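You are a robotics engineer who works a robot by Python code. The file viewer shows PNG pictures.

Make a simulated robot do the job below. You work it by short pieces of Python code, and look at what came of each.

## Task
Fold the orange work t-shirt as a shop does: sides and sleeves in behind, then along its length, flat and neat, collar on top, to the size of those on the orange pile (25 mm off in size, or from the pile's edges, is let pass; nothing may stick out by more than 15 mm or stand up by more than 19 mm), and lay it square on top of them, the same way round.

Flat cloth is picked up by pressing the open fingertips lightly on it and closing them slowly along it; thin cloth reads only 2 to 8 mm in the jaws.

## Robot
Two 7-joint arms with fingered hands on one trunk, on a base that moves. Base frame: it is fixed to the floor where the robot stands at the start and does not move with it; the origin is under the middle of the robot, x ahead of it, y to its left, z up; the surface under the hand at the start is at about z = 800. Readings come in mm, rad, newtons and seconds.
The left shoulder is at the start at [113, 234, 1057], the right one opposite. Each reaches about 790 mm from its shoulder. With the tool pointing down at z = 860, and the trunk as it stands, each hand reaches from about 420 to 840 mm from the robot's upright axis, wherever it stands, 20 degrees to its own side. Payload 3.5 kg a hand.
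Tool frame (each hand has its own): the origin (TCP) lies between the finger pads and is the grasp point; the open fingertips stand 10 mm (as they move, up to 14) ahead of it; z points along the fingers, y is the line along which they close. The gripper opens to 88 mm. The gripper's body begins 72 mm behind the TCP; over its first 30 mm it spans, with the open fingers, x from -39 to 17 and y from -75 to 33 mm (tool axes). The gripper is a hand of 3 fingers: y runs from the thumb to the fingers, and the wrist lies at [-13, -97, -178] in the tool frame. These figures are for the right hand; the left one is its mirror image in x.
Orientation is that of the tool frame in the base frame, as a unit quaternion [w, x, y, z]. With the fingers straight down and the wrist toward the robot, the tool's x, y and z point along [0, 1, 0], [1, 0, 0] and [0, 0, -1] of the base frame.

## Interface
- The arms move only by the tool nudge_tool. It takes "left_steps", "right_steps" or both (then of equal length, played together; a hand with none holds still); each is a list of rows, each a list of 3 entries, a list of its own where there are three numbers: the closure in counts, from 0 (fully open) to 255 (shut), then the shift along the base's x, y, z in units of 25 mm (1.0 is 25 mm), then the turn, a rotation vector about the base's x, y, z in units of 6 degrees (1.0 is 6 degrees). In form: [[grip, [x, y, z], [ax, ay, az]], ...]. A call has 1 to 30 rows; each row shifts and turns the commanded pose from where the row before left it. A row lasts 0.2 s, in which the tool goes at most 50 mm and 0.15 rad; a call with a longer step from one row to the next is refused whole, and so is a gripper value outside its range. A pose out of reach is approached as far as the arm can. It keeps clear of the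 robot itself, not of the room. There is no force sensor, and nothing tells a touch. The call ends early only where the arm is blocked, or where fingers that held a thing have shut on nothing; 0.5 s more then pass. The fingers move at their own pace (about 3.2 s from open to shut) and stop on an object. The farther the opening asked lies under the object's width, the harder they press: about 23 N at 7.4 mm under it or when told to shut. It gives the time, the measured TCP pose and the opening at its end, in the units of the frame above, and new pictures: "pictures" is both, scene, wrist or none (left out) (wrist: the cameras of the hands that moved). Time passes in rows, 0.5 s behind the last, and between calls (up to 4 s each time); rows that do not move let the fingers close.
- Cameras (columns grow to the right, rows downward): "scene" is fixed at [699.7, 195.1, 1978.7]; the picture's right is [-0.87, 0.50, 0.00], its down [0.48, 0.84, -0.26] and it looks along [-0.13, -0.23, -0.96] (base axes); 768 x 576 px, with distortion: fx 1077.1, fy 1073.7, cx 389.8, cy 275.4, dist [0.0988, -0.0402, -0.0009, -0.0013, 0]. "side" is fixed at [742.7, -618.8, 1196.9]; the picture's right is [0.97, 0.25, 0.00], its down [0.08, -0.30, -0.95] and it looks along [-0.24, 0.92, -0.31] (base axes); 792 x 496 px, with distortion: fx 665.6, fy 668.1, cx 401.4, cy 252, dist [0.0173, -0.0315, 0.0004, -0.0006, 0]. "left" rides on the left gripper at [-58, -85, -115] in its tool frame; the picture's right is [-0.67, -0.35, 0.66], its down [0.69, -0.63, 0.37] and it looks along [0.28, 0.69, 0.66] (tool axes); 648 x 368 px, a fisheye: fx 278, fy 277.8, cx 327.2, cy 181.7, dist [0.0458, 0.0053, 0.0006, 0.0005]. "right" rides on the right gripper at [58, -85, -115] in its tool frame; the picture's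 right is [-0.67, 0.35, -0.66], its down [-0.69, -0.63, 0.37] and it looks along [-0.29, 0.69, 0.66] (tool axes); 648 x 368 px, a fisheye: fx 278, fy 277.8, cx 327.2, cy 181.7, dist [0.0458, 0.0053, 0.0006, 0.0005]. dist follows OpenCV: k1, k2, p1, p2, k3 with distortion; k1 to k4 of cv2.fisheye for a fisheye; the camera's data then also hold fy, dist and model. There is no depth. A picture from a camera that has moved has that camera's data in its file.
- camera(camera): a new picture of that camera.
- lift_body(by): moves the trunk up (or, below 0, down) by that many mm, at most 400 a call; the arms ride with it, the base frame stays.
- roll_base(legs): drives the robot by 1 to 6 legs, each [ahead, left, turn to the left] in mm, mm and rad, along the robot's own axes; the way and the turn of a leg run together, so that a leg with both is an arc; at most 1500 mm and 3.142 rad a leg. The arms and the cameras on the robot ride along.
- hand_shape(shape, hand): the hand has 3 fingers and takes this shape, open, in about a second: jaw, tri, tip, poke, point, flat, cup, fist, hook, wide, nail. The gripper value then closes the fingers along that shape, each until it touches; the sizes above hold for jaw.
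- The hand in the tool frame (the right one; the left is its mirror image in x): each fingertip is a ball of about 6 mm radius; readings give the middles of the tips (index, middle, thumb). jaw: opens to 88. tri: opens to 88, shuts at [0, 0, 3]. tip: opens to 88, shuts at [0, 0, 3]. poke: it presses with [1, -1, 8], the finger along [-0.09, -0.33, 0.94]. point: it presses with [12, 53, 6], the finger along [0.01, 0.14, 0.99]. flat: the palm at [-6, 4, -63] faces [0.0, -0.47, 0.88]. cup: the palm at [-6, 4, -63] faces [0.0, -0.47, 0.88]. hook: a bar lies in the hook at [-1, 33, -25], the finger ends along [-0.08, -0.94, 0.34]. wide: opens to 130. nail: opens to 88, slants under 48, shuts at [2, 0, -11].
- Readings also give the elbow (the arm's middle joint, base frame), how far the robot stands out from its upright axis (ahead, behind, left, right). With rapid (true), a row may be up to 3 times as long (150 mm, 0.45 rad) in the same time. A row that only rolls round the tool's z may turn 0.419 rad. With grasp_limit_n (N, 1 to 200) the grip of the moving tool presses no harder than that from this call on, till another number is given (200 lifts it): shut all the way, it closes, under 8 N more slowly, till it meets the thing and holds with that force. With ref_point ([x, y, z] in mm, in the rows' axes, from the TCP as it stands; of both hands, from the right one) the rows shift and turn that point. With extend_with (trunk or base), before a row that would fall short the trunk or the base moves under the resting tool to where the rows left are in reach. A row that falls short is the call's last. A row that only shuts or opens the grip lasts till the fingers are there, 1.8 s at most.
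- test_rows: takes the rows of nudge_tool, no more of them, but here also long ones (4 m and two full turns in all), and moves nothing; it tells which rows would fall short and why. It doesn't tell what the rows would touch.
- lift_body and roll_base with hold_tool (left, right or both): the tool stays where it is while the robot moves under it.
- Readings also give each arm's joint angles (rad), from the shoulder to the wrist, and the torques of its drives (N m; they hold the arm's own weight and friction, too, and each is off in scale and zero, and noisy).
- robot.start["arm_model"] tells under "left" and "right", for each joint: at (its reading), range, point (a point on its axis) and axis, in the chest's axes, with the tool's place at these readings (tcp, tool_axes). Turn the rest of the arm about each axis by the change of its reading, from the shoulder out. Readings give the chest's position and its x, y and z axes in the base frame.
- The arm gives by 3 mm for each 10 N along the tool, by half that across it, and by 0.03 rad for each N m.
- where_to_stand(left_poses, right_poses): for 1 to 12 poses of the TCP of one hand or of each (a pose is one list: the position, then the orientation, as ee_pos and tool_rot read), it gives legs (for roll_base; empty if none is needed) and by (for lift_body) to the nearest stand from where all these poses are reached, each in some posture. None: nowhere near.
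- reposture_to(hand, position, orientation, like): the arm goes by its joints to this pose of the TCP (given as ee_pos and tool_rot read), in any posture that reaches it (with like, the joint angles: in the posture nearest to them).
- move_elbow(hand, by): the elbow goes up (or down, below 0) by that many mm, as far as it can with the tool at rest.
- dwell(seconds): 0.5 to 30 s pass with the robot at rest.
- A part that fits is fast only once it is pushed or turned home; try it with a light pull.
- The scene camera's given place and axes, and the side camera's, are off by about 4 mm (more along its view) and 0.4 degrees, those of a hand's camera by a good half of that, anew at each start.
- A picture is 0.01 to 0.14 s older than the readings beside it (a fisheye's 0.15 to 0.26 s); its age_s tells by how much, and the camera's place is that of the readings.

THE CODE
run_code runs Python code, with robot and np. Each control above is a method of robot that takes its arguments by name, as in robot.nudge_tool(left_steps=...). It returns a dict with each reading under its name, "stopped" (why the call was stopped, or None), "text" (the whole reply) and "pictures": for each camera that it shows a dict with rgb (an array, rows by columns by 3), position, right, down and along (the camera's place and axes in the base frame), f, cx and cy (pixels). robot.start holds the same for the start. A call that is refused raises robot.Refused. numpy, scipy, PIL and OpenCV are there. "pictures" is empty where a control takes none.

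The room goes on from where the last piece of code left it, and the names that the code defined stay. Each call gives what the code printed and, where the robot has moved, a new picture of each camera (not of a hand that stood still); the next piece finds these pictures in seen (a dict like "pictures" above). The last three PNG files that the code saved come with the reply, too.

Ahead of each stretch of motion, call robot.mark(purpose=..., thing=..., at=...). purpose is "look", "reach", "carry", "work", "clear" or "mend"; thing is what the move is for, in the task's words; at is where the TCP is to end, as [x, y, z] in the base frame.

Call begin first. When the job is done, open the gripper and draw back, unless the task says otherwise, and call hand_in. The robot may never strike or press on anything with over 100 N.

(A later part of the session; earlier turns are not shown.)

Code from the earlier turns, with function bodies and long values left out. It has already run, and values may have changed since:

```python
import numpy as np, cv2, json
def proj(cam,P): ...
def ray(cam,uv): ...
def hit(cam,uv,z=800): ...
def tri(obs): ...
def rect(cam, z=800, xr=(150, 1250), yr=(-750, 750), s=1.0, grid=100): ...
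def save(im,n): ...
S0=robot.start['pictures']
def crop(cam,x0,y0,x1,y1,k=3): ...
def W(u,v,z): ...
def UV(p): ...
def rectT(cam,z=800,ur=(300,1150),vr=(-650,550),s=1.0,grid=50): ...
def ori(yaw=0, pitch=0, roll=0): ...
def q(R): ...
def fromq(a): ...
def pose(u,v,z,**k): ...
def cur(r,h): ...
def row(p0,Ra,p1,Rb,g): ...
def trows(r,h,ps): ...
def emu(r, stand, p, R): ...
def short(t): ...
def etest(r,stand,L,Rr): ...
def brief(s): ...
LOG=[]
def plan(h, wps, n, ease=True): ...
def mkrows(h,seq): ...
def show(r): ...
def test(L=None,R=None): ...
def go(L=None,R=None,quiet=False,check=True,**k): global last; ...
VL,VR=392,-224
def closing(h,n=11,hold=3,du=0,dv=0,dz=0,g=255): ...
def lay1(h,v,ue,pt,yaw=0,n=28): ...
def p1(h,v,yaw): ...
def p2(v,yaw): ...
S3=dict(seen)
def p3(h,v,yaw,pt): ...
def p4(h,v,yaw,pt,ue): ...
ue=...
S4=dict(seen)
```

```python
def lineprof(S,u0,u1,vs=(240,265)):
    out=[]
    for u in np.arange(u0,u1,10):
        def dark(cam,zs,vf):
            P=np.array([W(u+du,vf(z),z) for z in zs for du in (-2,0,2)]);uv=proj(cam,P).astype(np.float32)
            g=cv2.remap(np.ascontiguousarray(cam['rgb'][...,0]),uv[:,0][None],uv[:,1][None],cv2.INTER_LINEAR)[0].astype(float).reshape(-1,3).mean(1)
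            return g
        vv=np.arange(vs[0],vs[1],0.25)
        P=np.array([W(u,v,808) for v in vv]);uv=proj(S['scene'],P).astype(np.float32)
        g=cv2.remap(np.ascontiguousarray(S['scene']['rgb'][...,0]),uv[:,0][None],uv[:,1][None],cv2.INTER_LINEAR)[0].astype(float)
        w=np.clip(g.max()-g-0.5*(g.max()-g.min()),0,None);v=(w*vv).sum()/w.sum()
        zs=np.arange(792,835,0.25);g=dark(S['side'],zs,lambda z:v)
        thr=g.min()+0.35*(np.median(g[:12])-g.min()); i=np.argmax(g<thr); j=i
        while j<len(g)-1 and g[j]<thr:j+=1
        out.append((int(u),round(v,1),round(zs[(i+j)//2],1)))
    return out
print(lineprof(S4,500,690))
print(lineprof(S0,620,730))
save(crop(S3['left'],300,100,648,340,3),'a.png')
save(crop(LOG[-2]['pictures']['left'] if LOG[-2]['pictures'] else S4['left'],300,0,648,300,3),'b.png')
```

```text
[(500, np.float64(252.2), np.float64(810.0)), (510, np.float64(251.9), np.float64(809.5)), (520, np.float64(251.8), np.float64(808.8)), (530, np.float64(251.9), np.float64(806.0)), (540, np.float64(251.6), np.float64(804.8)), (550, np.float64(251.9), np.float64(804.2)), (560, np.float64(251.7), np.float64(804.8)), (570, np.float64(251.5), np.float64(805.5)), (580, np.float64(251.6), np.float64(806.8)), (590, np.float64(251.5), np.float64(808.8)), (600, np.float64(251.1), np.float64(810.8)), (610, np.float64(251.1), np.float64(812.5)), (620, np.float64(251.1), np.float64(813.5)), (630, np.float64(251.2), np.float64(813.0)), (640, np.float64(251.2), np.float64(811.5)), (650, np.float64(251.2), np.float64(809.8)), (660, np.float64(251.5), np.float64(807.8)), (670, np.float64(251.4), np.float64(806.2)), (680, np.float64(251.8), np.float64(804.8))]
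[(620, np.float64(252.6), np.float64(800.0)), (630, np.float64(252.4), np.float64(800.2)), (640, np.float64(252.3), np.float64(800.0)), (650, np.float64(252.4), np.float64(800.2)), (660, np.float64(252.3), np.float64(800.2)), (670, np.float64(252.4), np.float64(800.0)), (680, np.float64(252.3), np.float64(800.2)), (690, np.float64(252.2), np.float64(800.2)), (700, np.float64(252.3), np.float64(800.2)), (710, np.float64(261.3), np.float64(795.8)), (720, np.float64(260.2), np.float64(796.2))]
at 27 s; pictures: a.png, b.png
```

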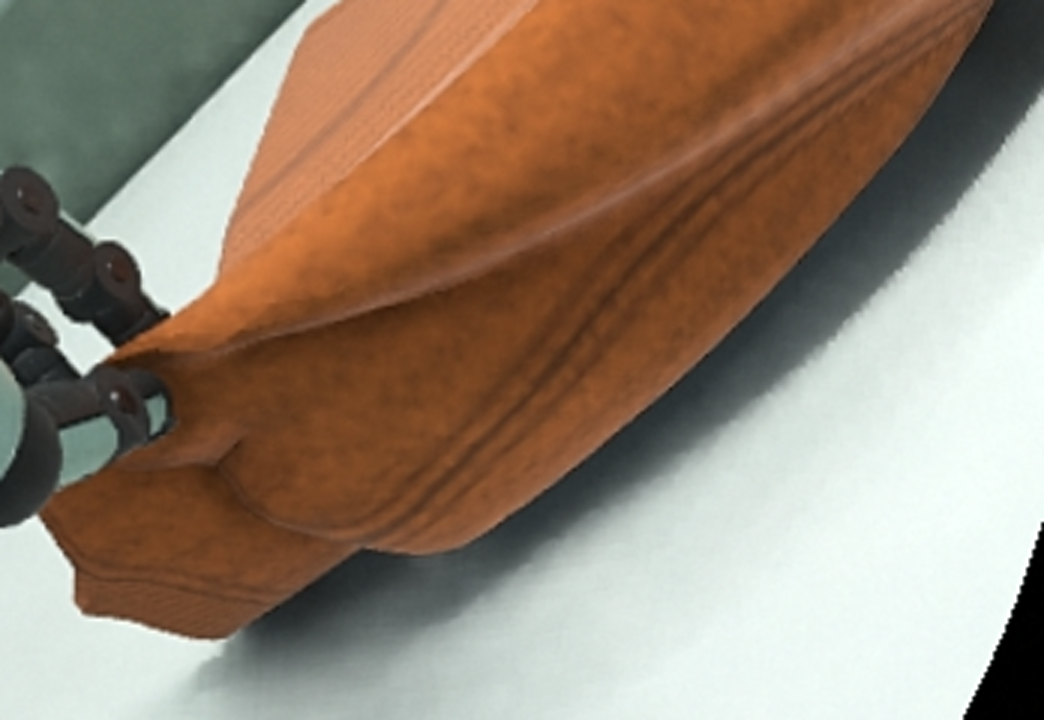

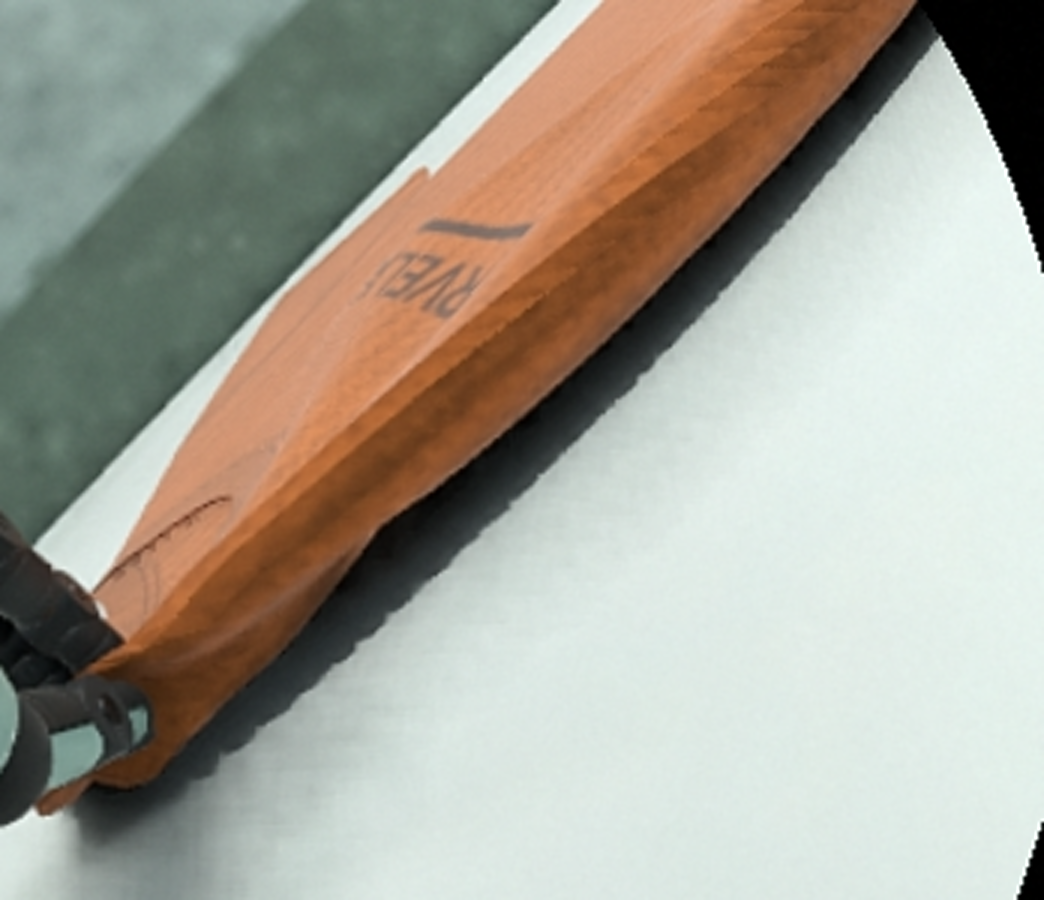

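```python
robot.mark(purpose='mend',thing='near sleeve of the orange t-shirt, bunched under the body',at=W(718,VL,1080).tolist())
def up(h,v,yaw): return plan(h,[(520,v,872,ori(yaw,36)),(620,v,968,ori(yaw,30)),(718,v,1080,ori(yaw*.7,25))],22)
r=go(up('left',VL+3,0),up('right',VR-3,24))
```

```text
left uvz [ 717.4  394.3 1081.8] err [-0.6 -0.7  1.8] rot [-0.3 -0.5  0.1] w 3.9 tips [[-4.1, 9.7, 3.0], [9.1, 8.2, 1.7], [-0.3, -3.4, 0.7]] 
   q [1.546, 1.087, -0.609, 1.234, 1.377, -1.215, 0.66] tq [19.7, 4.18, 3.49, 1.44, -0.37, 0.29, 0.11]
right uvz [ 717.1 -227.3 1081.6] err [-0.9 -0.3  1.6] rot [ 0.1 -0.   0.1] w 4.6 tips [[6.1, 9.2, 2.8], [-9.0, 8.1, 2.3], [0.1, 0.0, 0.1]] 
   q [1.454, 1.34, -0.649, 1.587, -2.274, 1.183, -3.002] tq [11.99, 6.17, 5.98, -1.79, -0.34, -0.53, -0.02]
t 31.6 stopped None chest [54.7, -0.1, 1051.1] base [-2.8, -1.4, 0.001]
at 32 s; pictures: scene, right, left, side
```

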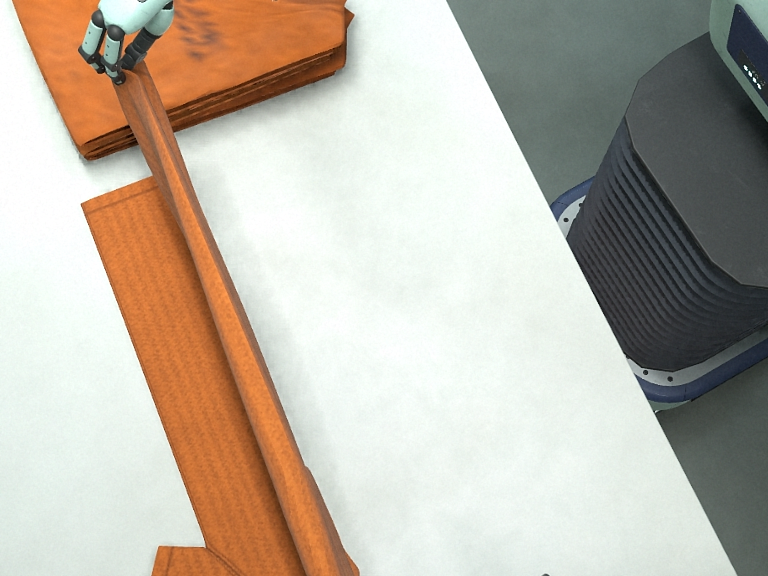

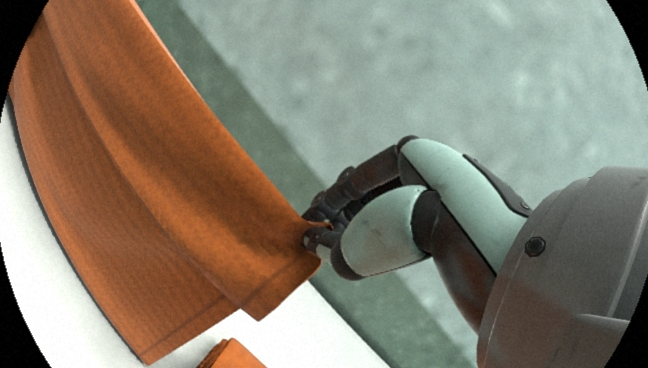

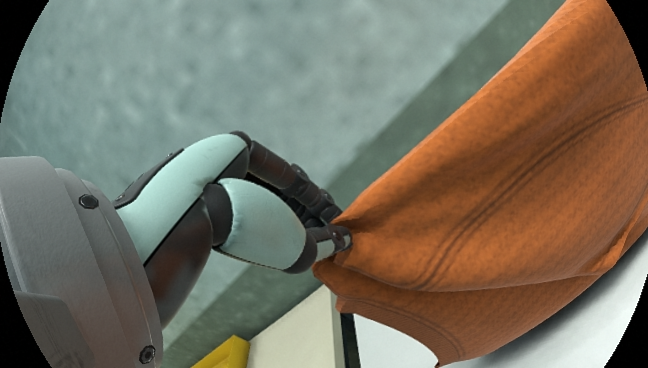

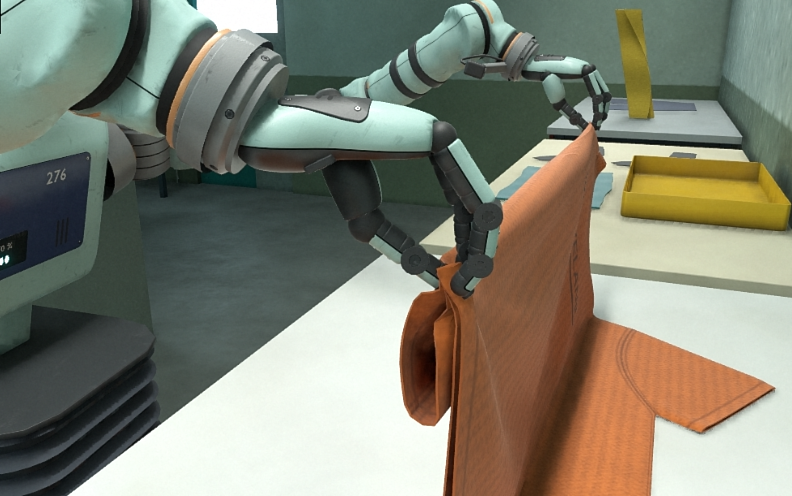

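```python
S5=dict(seen)
save(crop(S5['left'],468,130,648,350,5),'a.png')
save(crop(S5['scene'],260,440,400,576,6),'b.png')
save(crop(S5['right'],0,0,160,200,5),'c.png')
for uv in [(600,275),(622,235),(630,225),(640,225),(580,275)]:
    print(uv,[UV(hit(S5['left'],[uv],z))[0].round(0) for z in (800,820,840,860)])
for uv in [(358,572),(345,550),(308,468)]:
    print(uv,[UV(hit(S5['scene'],[uv],z))[0].round(0) for z in (800,840,880,920)])
```

```text
(600, 275) [array([731., 264., 800.]), array([723., 269., 820.]), array([715., 273., 840.]), array([707., 277., 860.])]
(622, 235) [array([746., 212., 800.]), array([738., 219., 820.]), array([729., 226., 840.]), array([720., 233., 860.])]
(630, 225) [array([747., 196., 800.]), array([738., 204., 820.]), array([730., 212., 840.]), array([721., 220., 860.])]
(640, 225) [array([737., 188., 800.]), array([729., 197., 820.]), array([721., 205., 840.]), array([712., 214., 860.])]
(580, 275) [array([749., 281., 800.]), array([740., 284., 820.]), array([731., 287., 840.]), array([722., 290., 860.])]
(358, 572) [array([704., 260., 800.]), array([703., 260., 840.]), array([702., 261., 880.]), array([701., 261., 920.])]
(345, 550) [array([708., 234., 800.]), array([706., 235., 840.]), array([705., 237., 880.]), array([704., 238., 920.])]
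(308, 468) [array([711., 139., 800.]), array([710., 144., 840.]), array([709., 149., 880.]), array([707., 153., 920.])]
at 32 s; pictures: a.png, b.png, c.png
```

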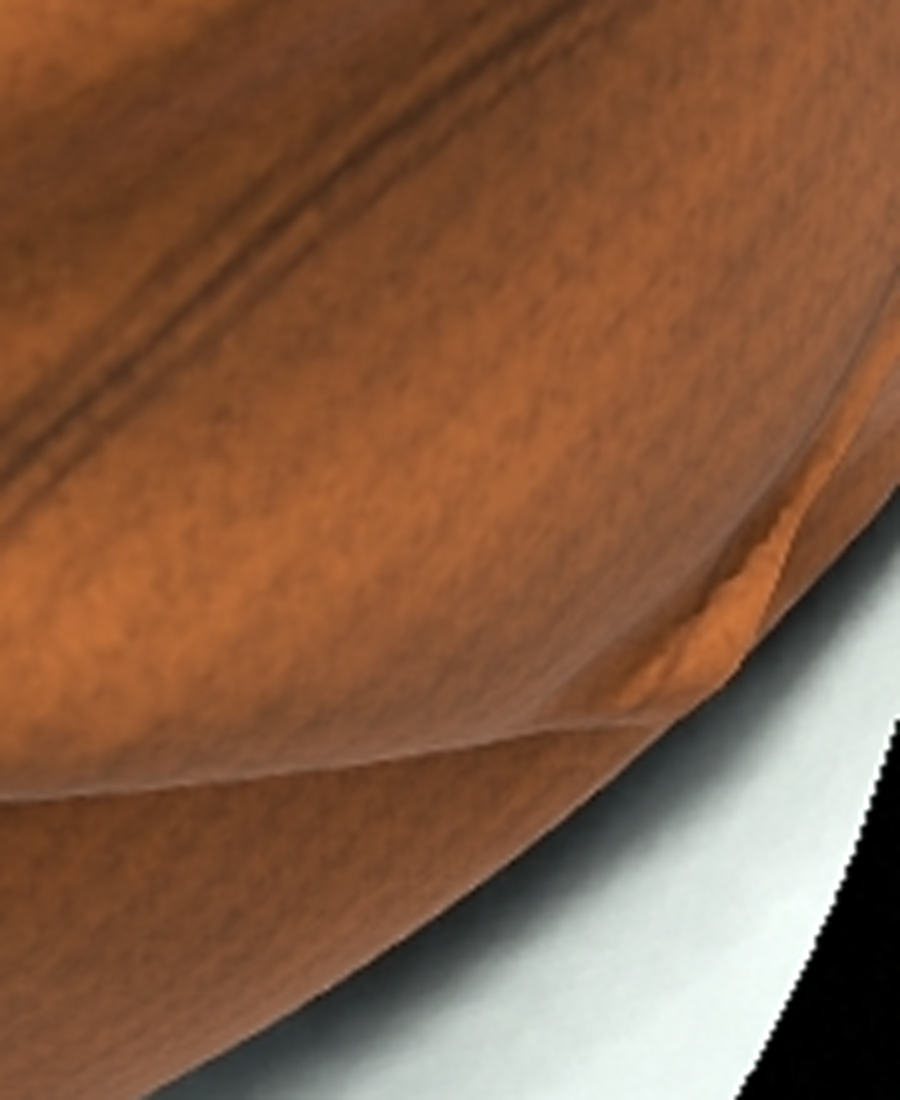

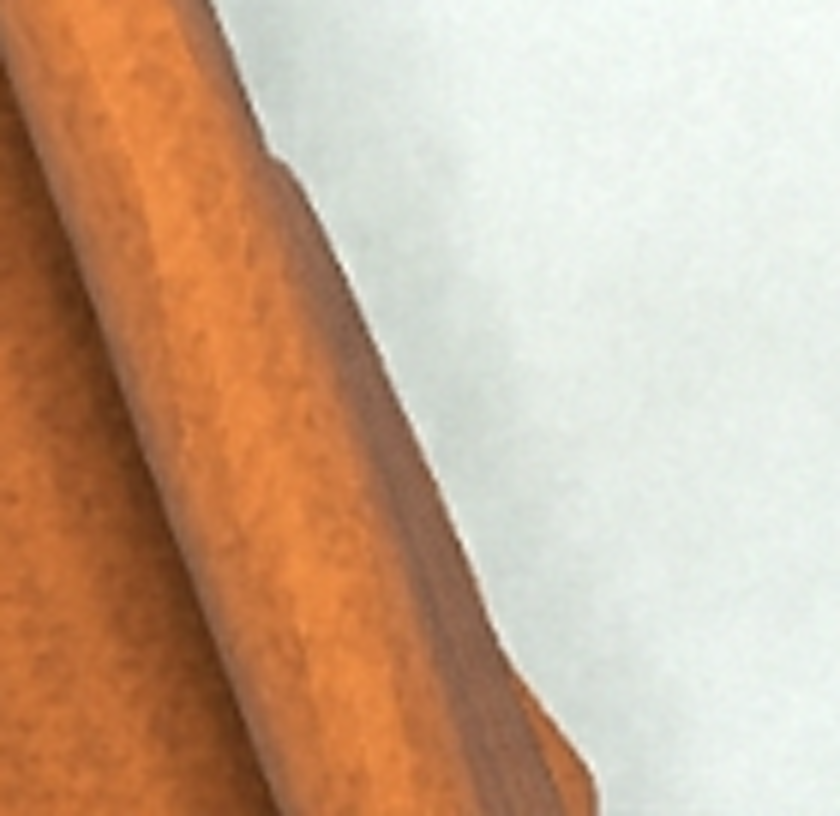

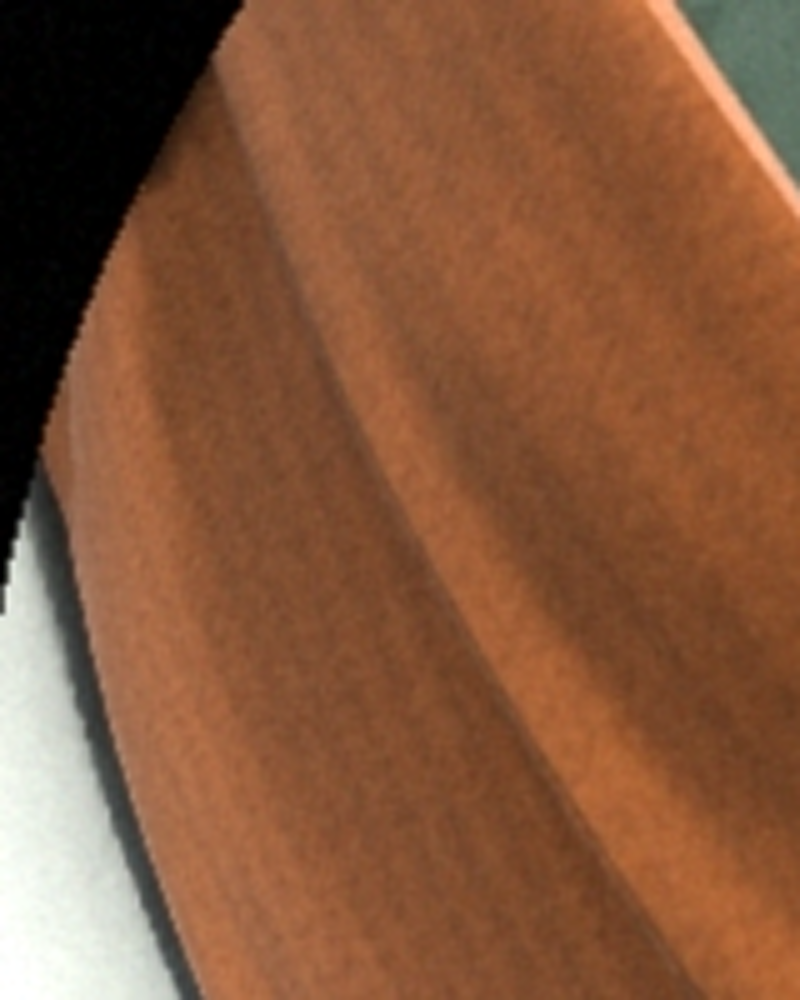

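```python
robot.mark(purpose='mend',thing='lay the near sleeve of the orange t-shirt flat behind the body',at=W(462,VL,822).tolist())
def dn(h,v,yaw): return plan(h,[(732,v,1050,ori(yaw*.8,28)),(722,v,1026,ori(yaw,30)),(680,v,1015,ori(yaw,30)),(635,v,1000,ori(yaw,30))],16)
r=go(dn('left',VL+3,0),dn('right',VR-3,22))
S6=r and {k:robot.camera(camera=k)['pictures'][k] for k in ('left','scene')}
save(crop(S6['left'],400,100,648,368,4),'a.png')
```

```text
left uvz [ 634.4  395.  1001.9] err [-0.6 -0.   1.9] rot [ 0.  -0.1 -0.1] w 3.9 tips [[-4.1, 9.7, 3.0], [9.1, 8.2, 1.7], [-0.3, -3.4, 0.7]] 
   q [1.094, 1.356, -0.51, 1.782, 1.141, -0.993, 0.974] tq [15.34, 5.55, 4.23, -0.14, -0.32, 0.17, 0.06]
right uvz [ 634.3 -227.1 1001.6] err [-0.7 -0.1  1.6] rot [ 0.2  0.  -0.1] w 4.6 tips [[6.1, 9.2, 2.8], [-9.0, 8.1, 2.3], [0.1, 0.0, 0.1]] 
   q [0.995, 1.637, -0.546, 2.04, -2.332, 0.747, -2.529] tq [8.66, 8.88, 6.01, -2.08, -0.34, -0.36, -0.03]
t 35.8 stopped None chest [53.5, -0.1, 1052.0] base [-2.8, -1.4, 0.001]
at 36 s; pictures: scene, right, left, side, a.png
```

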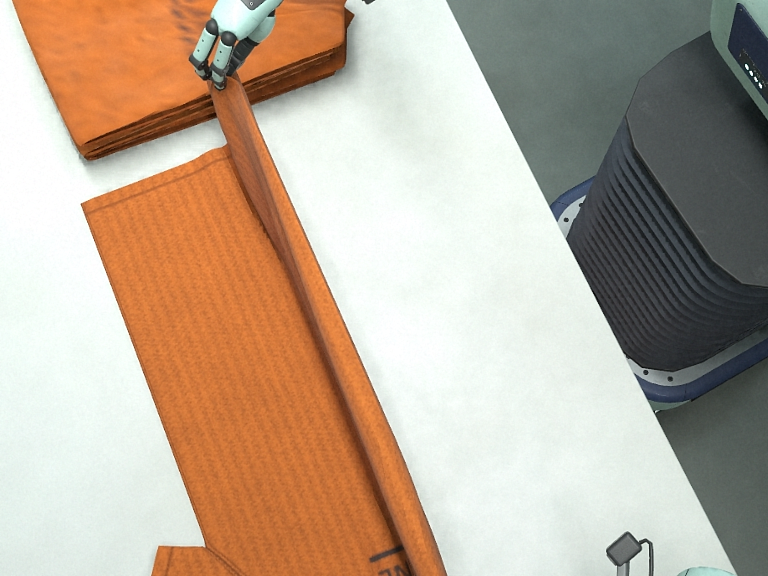

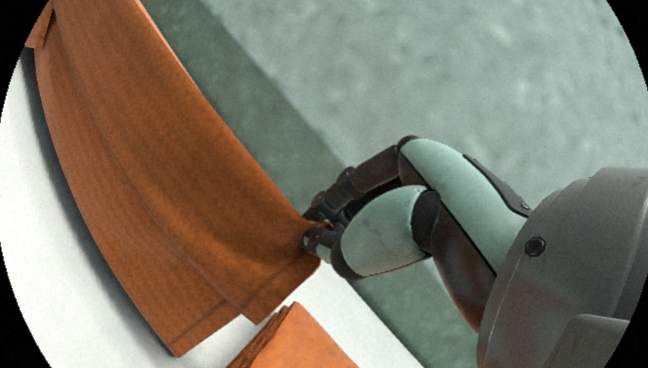

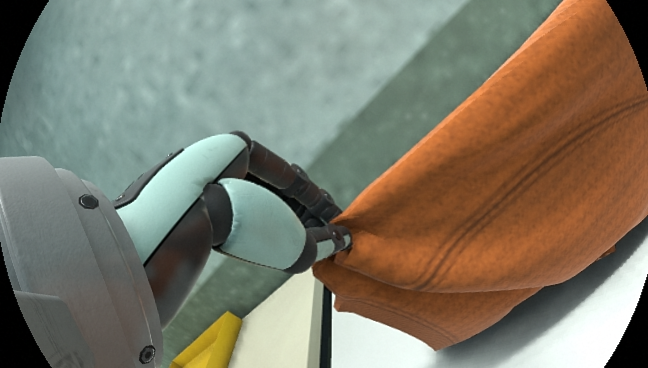

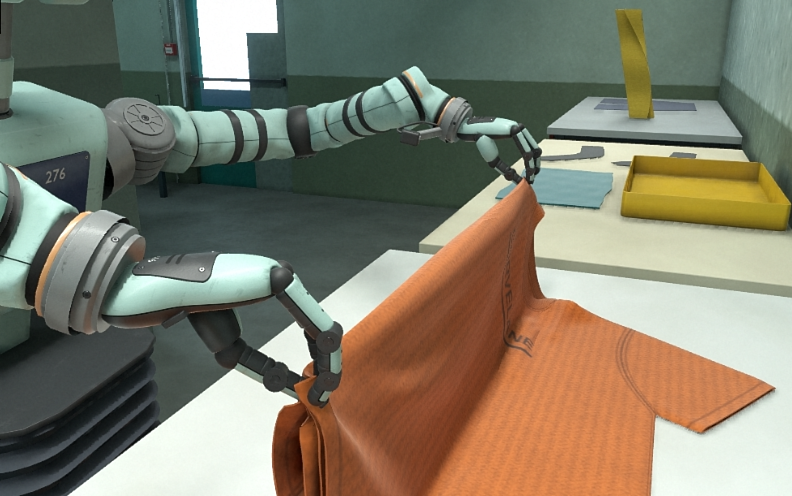

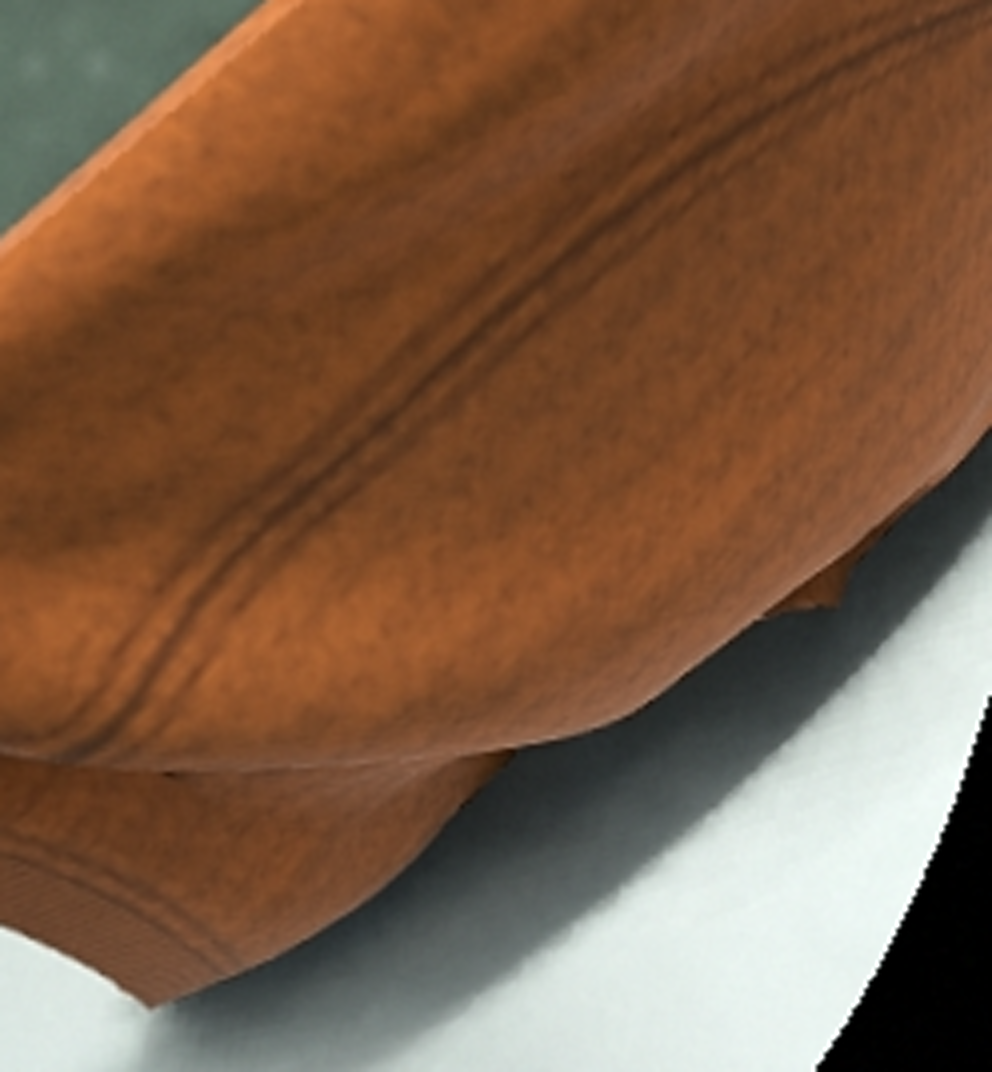

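```python
S6=dict(seen)
for uv in [(609.5,251.5),(592,254),(560,277),(500,315),(437,351)]:
    print(uv,[UV(hit(S6['left'],[uv],z))[0].round(0) for z in (800,810,820,840)])
for uv in [(26,45),(44,47),(52,10),(60,160),(177,357)]:
    print(uv,[UV(hit(S6['right'],[uv],z))[0].round(0) for z in (800,820,840,860)])
save(crop(S6['right'],0,0,120,120,8),'a.png')
save(crop(S6['left'],560,200,648,300,10),'b.png')
print(UV(S6['left']['position']),UV(S6['right']['position']))
```

```text
(609.5, 251.5) [array([642., 261., 800.]), array([637., 264., 810.]), array([631., 267., 820.]), array([621., 272., 840.])]
(592, 254) [array([654., 273., 800.]), array([648., 275., 810.]), array([642., 278., 820.]), array([630., 283., 840.])]
(560, 277) [array([660., 309., 800.]), array([654., 310., 810.]), array([648., 311., 820.]), array([635., 313., 840.])]
(500, 315) [array([670., 377., 800.]), array([663., 375., 810.]), array([657., 374., 820.]), array([644., 371., 840.])]
(437, 351) [array([677., 454., 800.]), array([670., 450., 810.]), array([663., 445., 820.]), array([650., 436., 840.])]
(26, 45) [array([641., 243., 800.]), array([629., 207., 820.]), array([618., 171., 840.]), array([606., 135., 860.])]
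(44, 47) [array([674., 250., 800.]), array([660., 214., 820.]), array([646., 177., 840.]), array([631., 141., 860.])]
(52, 10) [array([712., 406., 800.]), array([695., 357., 820.]), array([678., 309., 840.]), array([661., 260., 860.])]
(60, 160) [array([646.,   7., 800.]), array([634., -11., 820.]), array([622., -28., 840.]), array([610., -46., 860.])]
(177, 357) [array([ 649., -242.,  800.]), array([ 637., -240.,  820.]), array([ 625., -239.,  840.]), array([ 613., -237.,  860.])]
[ 504.18673461  337.04211405 1058.6       ] [ 490.69435371 -222.07938049 1059.        ]
at 36 s; pictures: a.png, b.png
```

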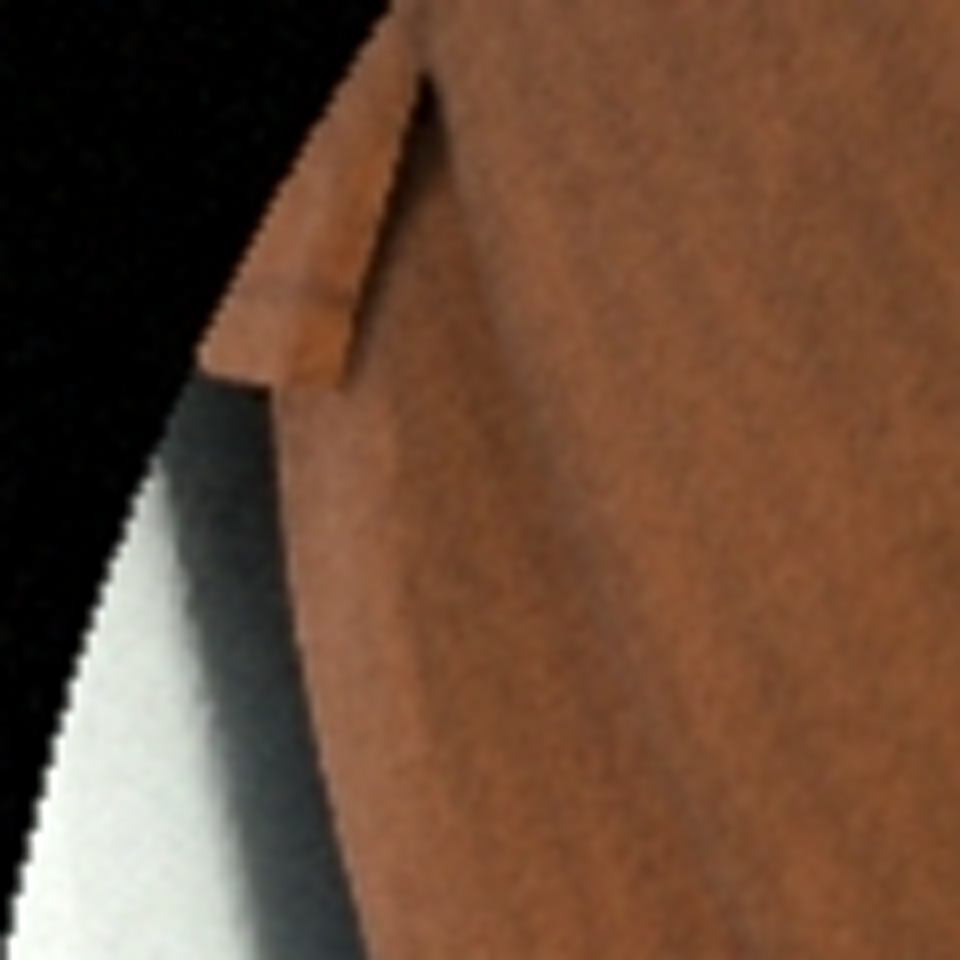

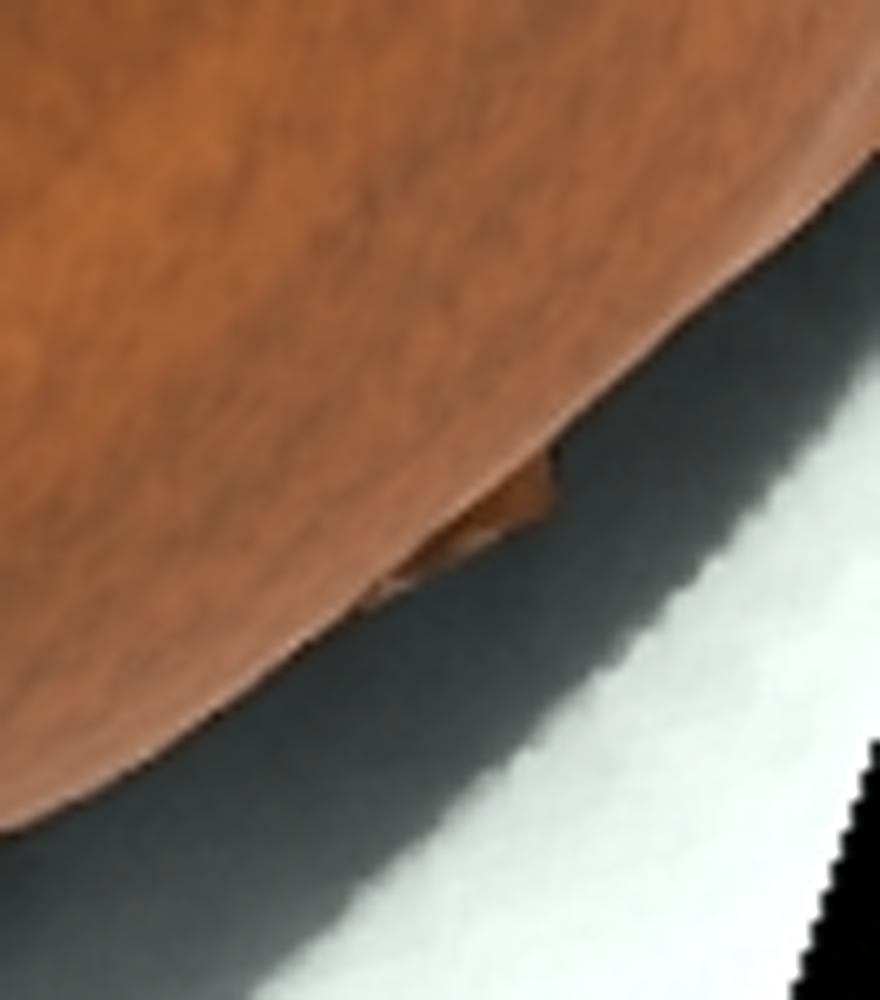

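```python
def arc(h,v,yaw,pt,ue,n=26): return plan(h,[(570,v,1000,ori(yaw*0.5+11*(yaw>0),28)),(505,v,972,ori(yaw,26)),(455,v,915,ori(yaw,pt)),(420,v,855,ori(yaw,pt)),(ue,v,822,ori(yaw,pt))],n)
print('L',brief(test(arc('left',VL+3,0,30,400),None)))
for yaw in (22,35):
    for pt in (10,25,38):
        t=test(None,arc('right',VR-3,yaw,pt,400)); print(yaw,pt,t[:420])
```

```text
L every row is in reach | 
22 10 right hand would fall short: row 19, 20, 21, 22, 23, 24, 25 (row 19: joint 1, 4 at its end (1 is at the shoulder); short by 14.0 mm and 0.0 rad; the last pose is in reach with the trunk moved by 50.0 mm) | 
22 25 right hand would fall short: row 15, 16, 17, 18, 19, 20, 21, 22, 23, 24, 25 (row 15: joint 4 at its end (1 is at the shoulder); short by 11.0 mm and 0.0 rad; the last pose is in reach with the trunk moved by 50.0 mm) | 
22 38 right hand would fall short: row 14, 15, 16, 17, 18, 19, 20, 21, 22, 23, 24, 26 (row 14: joint 4, 5 at its end (1 is at the shoulder); short by 9.0 mm and 0.017 rad; the last pose is in reach with the trunk moved by 50.0 mm) | 
35 10 right hand would fall short: row 23, 25 (row 23: joint 1, 4 at its end (1 is at the shoulder); short by 6.0 mm and 0.017 rad; the last pose is in reach with the trunk moved by 50.0 mm) | 
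35 25 right hand would fall short: row 20, 21, 22, 24 (row 20: joint 4, 5 at its end (1 is at the shoulder); short by 8.0 mm and 0.0 rad; the last pose is in reach with the trunk moved by 50.0 mm) | 
35 38 right hand would fall short: row 18, 20 (row 18: joint 4, 5 at its end (1 is at the shoulder); short by 8.0 mm and 0.0 rad; another posture of the arm reaches the last pose) |
at 37 s; pictures: scene, side
```

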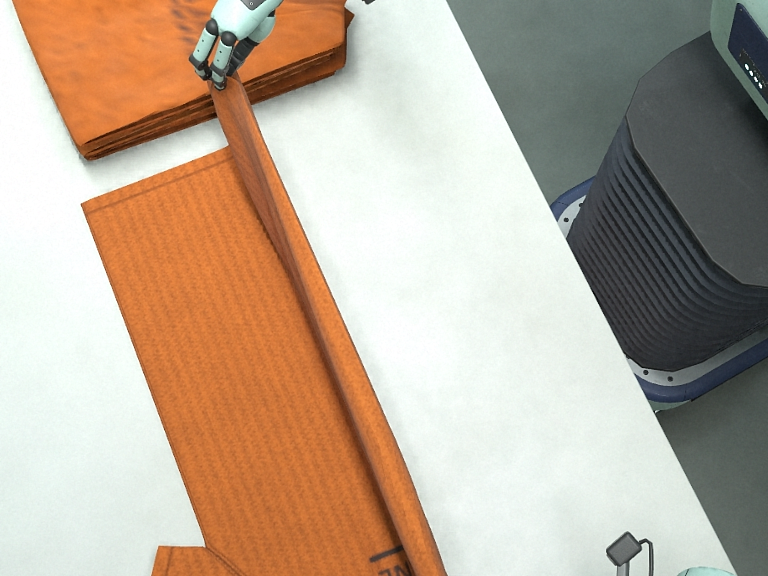

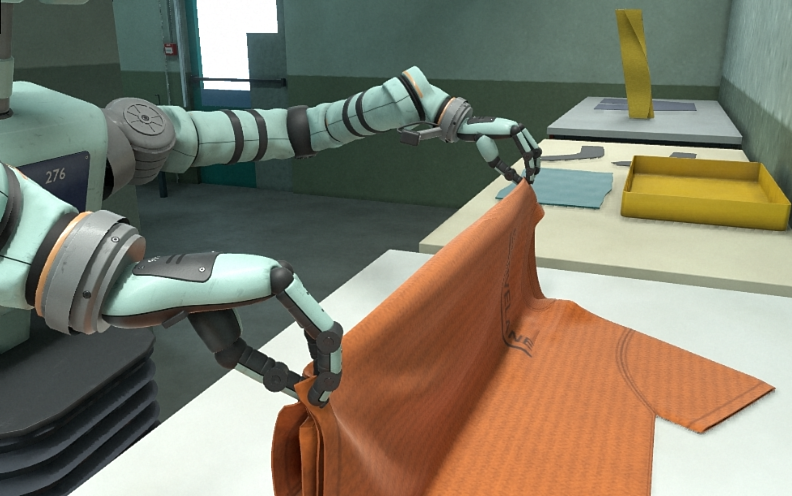

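```python
robot.mark(purpose='mend',thing='lay the near sleeve of the orange t-shirt flat behind the body',at=W(400,VL,822).tolist())
r=robot.lift_body(by=80,hold_tool='both'); last=r; show(r); print(r['chest axes'])
print('L',brief(test(arc('left',VL+3,0,30,400),None)))
for yaw in (22,32):
    for pt in (25,38):
        t=test(None,arc('right',VR-3,yaw,pt,400)); print(yaw,pt,t[:420])
```

```text
left uvz [ 634.6  394.7 1000.5] err [-0.4 -0.3  0.5] rot [-0.  0. -0.] w 3.9 tips [[-4.1, 9.7, 3.0], [9.1, 8.2, 1.7], [-0.3, -3.4, 0.7]] 
   q [0.918, 1.157, -0.606, 1.627, 0.897, -0.806, 0.922] tq [17.55, 5.97, 4.61, 1.21, -0.25, 0.09, 0.15]
right uvz [ 634.9 -227.3 1000.1] err [-0.1 -0.3  0.1] rot [ 0.2  0.2 -0.1] w 4.6 tips [[6.1, 9.2, 2.8], [-9.0, 8.1, 2.3], [0.1, 0.0, 0.1]] 
   q [0.824, 1.391, -0.663, 1.906, -2.578, 0.651, -2.477] tq [10.83, 9.37, 6.61, -0.16, -0.29, -0.23, 0.04]
t 39.1 stopped None chest [19.5, -0.1, 1138.9] base [-2.8, -1.4, 0.001]
[[0.9881, 0.0, -0.1538], [0.0, 1.0, 0.0001], [0.1538, -0.0001, 0.9881]]
L every row is in reach | 
22 25 right hand would fall short: row 21, 26 (row 21: joint 5, 7 at its end (1 is at the shoulder); short by 14.0 mm and 0.035 rad; another posture of the arm reaches the last pose) | 
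22 38 right hand would fall short: row 21 (row 21: joint 5, 7 at its end (1 is at the shoulder); short by 8.0 mm and 0.017 rad; another posture of the arm reaches the last pose) | 
32 25 every row is in reach | 
32 38 every row is in reach |
at 40 s; pictures: scene, side
```

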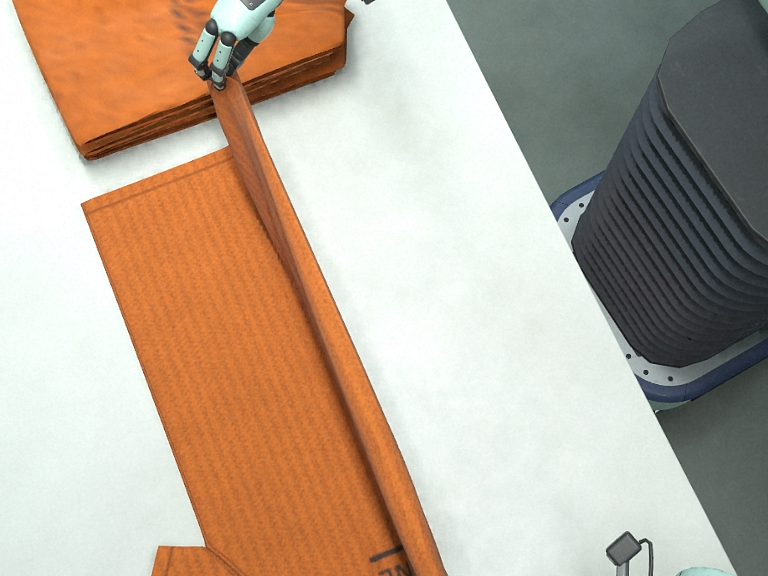

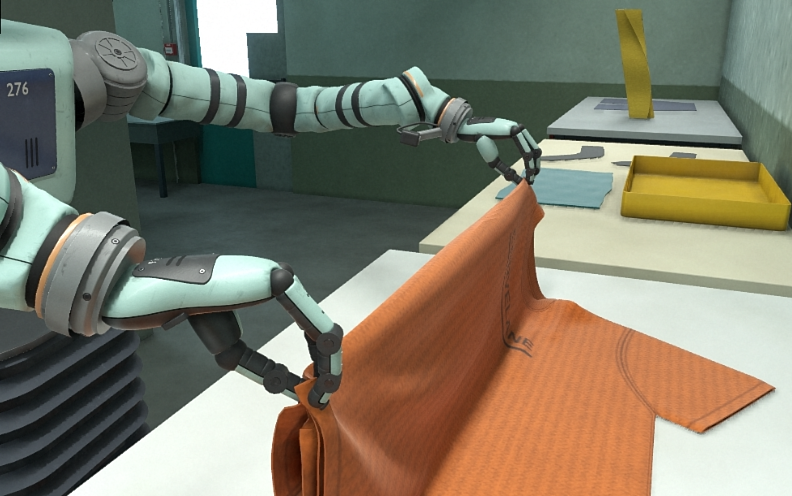

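```python
r=go(plan('left',[(532,VL+3,998,ori(0,30))],9),plan('right',[(532,VR-3,998,ori(30,30))],9))
S7={k:robot.camera(camera=k)['pictures'][k] for k in ('left','right')}
save(crop(S7['left'],400,100,648,368,4),'a.png')
save(crop(S7['right'],0,0,200,200,5),'b.png')
```

```text
left uvz [531.8 394.4 999.7] err [-0.2 -0.6  1.7] rot [-0.  0. -0.] w 3.9 tips [[-4.1, 9.7, 3.0], [9.1, 8.2, 1.7], [-0.3, -3.4, 0.7]] 
   q [0.567, 1.41, -0.403, 2.037, 0.806, -0.834, 1.187] tq [11.63, 6.46, 4.21, 0.59, -0.37, -0.05, 0.09]
right uvz [ 531.2 -226.9  999. ] err [-0.8  0.1  1. ] rot [ 0.  -0.1  0.1] w 4.6 tips [[6.1, 9.2, 2.8], [-9.0, 8.1, 2.3], [0.1, 0.0, 0.1]] 
   q [0.412, 1.674, -0.405, 2.229, -2.653, 0.44, -2.199] tq [6.84, 9.73, 5.6, -1.24, -0.23, -0.23, 0.03]
t 42.2 stopped None chest [18.5, -0.1, 1139.0] base [-2.8, -1.4, 0.001]
at 43 s; pictures: scene, right, left, side, a.png, b.png
```

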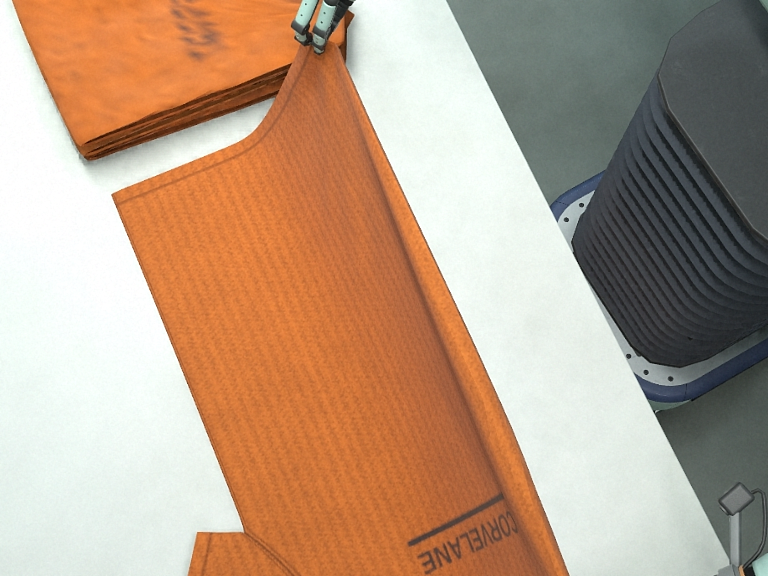

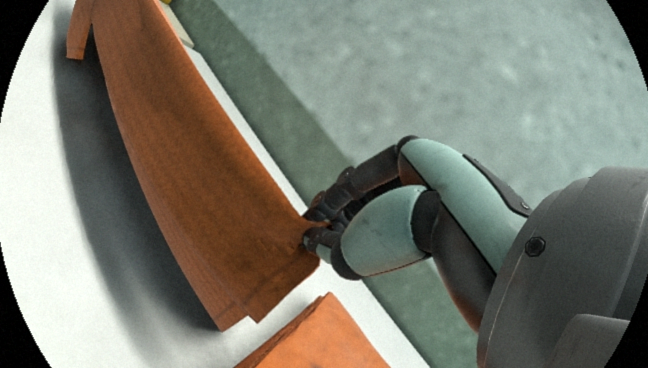

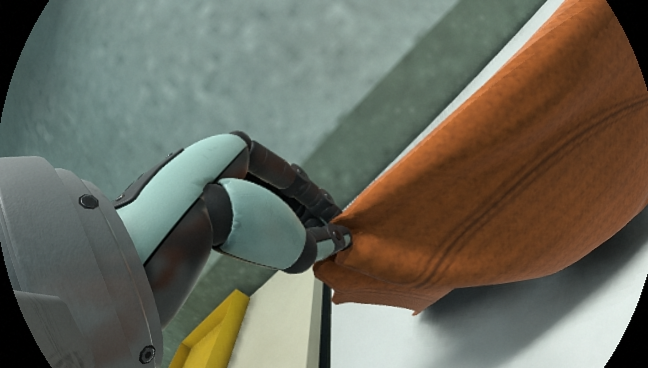

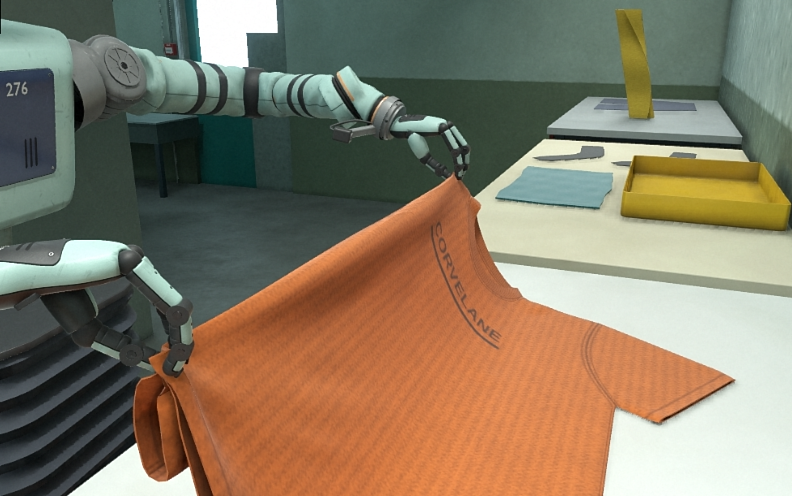

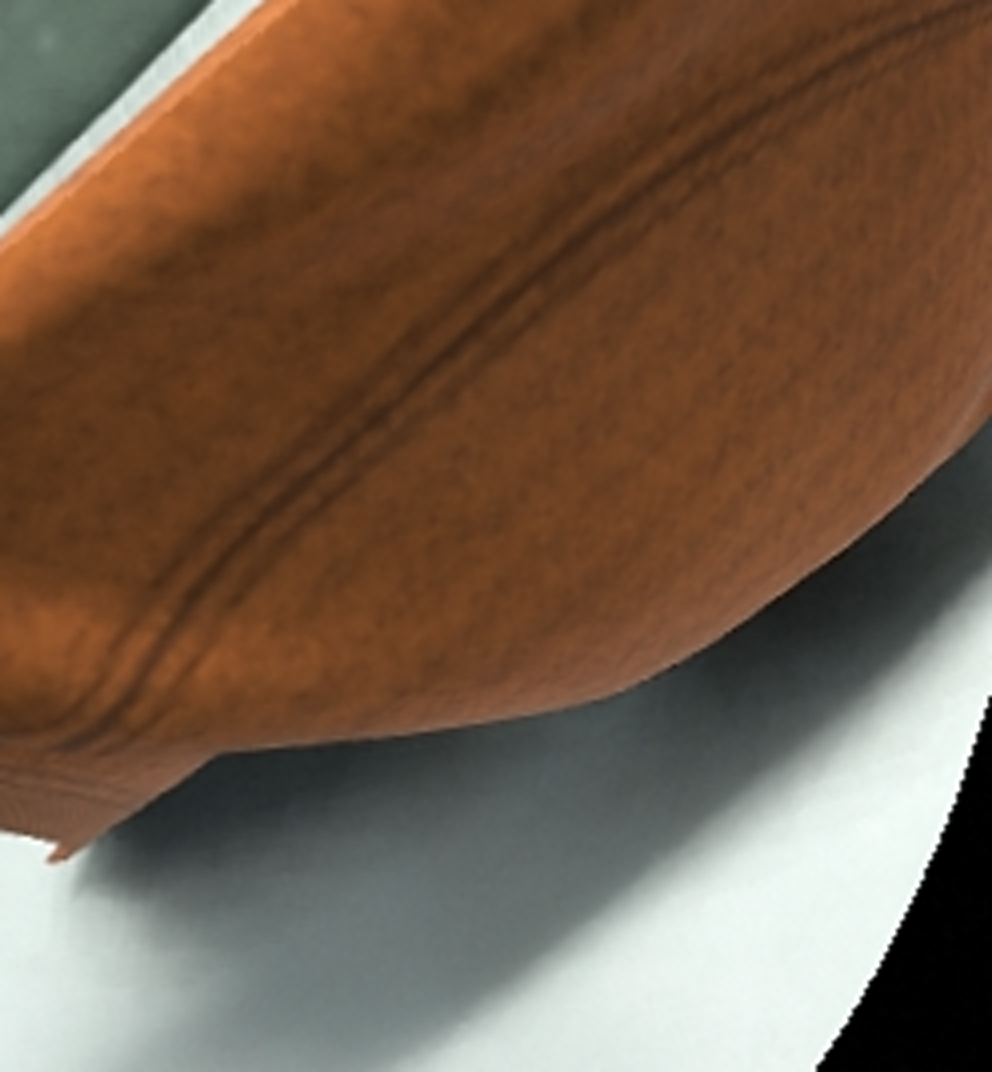

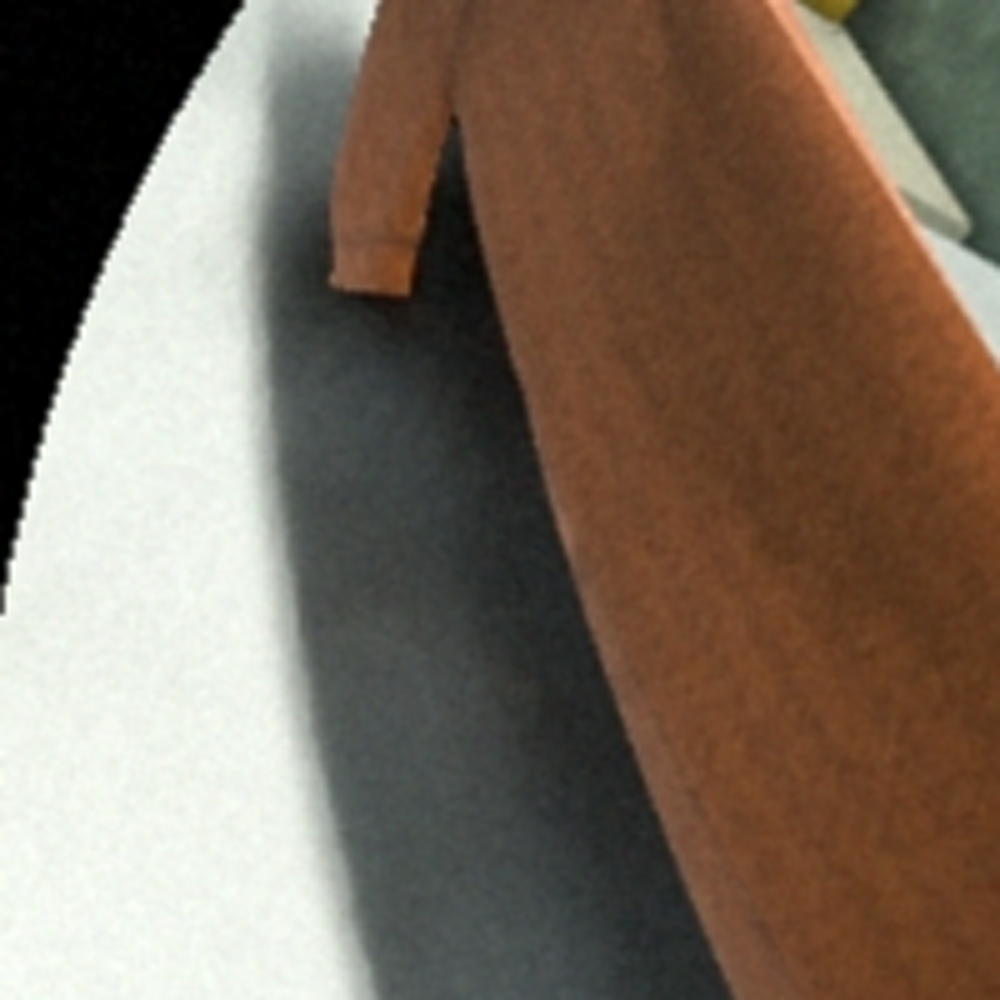

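```python
S7=dict(seen)
im=crop(S7['right'],20,0,160,120,8).copy()
for u in range(520,660,20):
    p=proj(S7['right'],W(u,265,801)); cv2.circle(im,(int((p[0]-20+.5)*8),int((p[1]+.5)*8)),4,(0,255,255),-1); cv2.putText(im,str(u),(int((p[0]-20)*8)-10,int(p[1]*8)-8),0,0.45,(0,255,255),1)
save(im,'a.png')
im=crop(S7['left'],480,150,648,340,5).copy()
for u in range(500,640,20):
    p=proj(S7['left'],W(u,265,801)); cv2.circle(im,(int((p[0]-480+.5)*5),int((p[1]-150+.5)*5)),4,(0,255,255),-1); cv2.putText(im,str(u),(int((p[0]-480)*5)+8,int((p[1]-150)*5)),0,0.45,(0,255,255),1)
save(im,'b.png')
for uv in [(67,57),(82,59),(67,42)]:
    print(uv,[UV(hit(S7['right'],[uv],z))[0].round(0) for z in (800,820,840,860)])
print(UV(hit(S7['scene'],[(112,194),(244,531)],802)))
```

```text
(67, 57) [array([544., 236., 800.]), array([532., 199., 820.]), array([520., 162., 840.]), array([508., 124., 860.])]
(82, 59) [array([575., 247., 800.]), array([560., 209., 820.]), array([546., 171., 840.]), array([531., 132., 860.])]
(67, 42) [array([547., 289., 800.]), array([535., 248., 820.]), array([523., 206., 840.]), array([510., 165., 860.])]
[[ 797.96524574 -239.15193359  802.        ]
 [ 797.58417062  173.28959025  802.        ]]
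at 43 s; pictures: a.png, b.png
```

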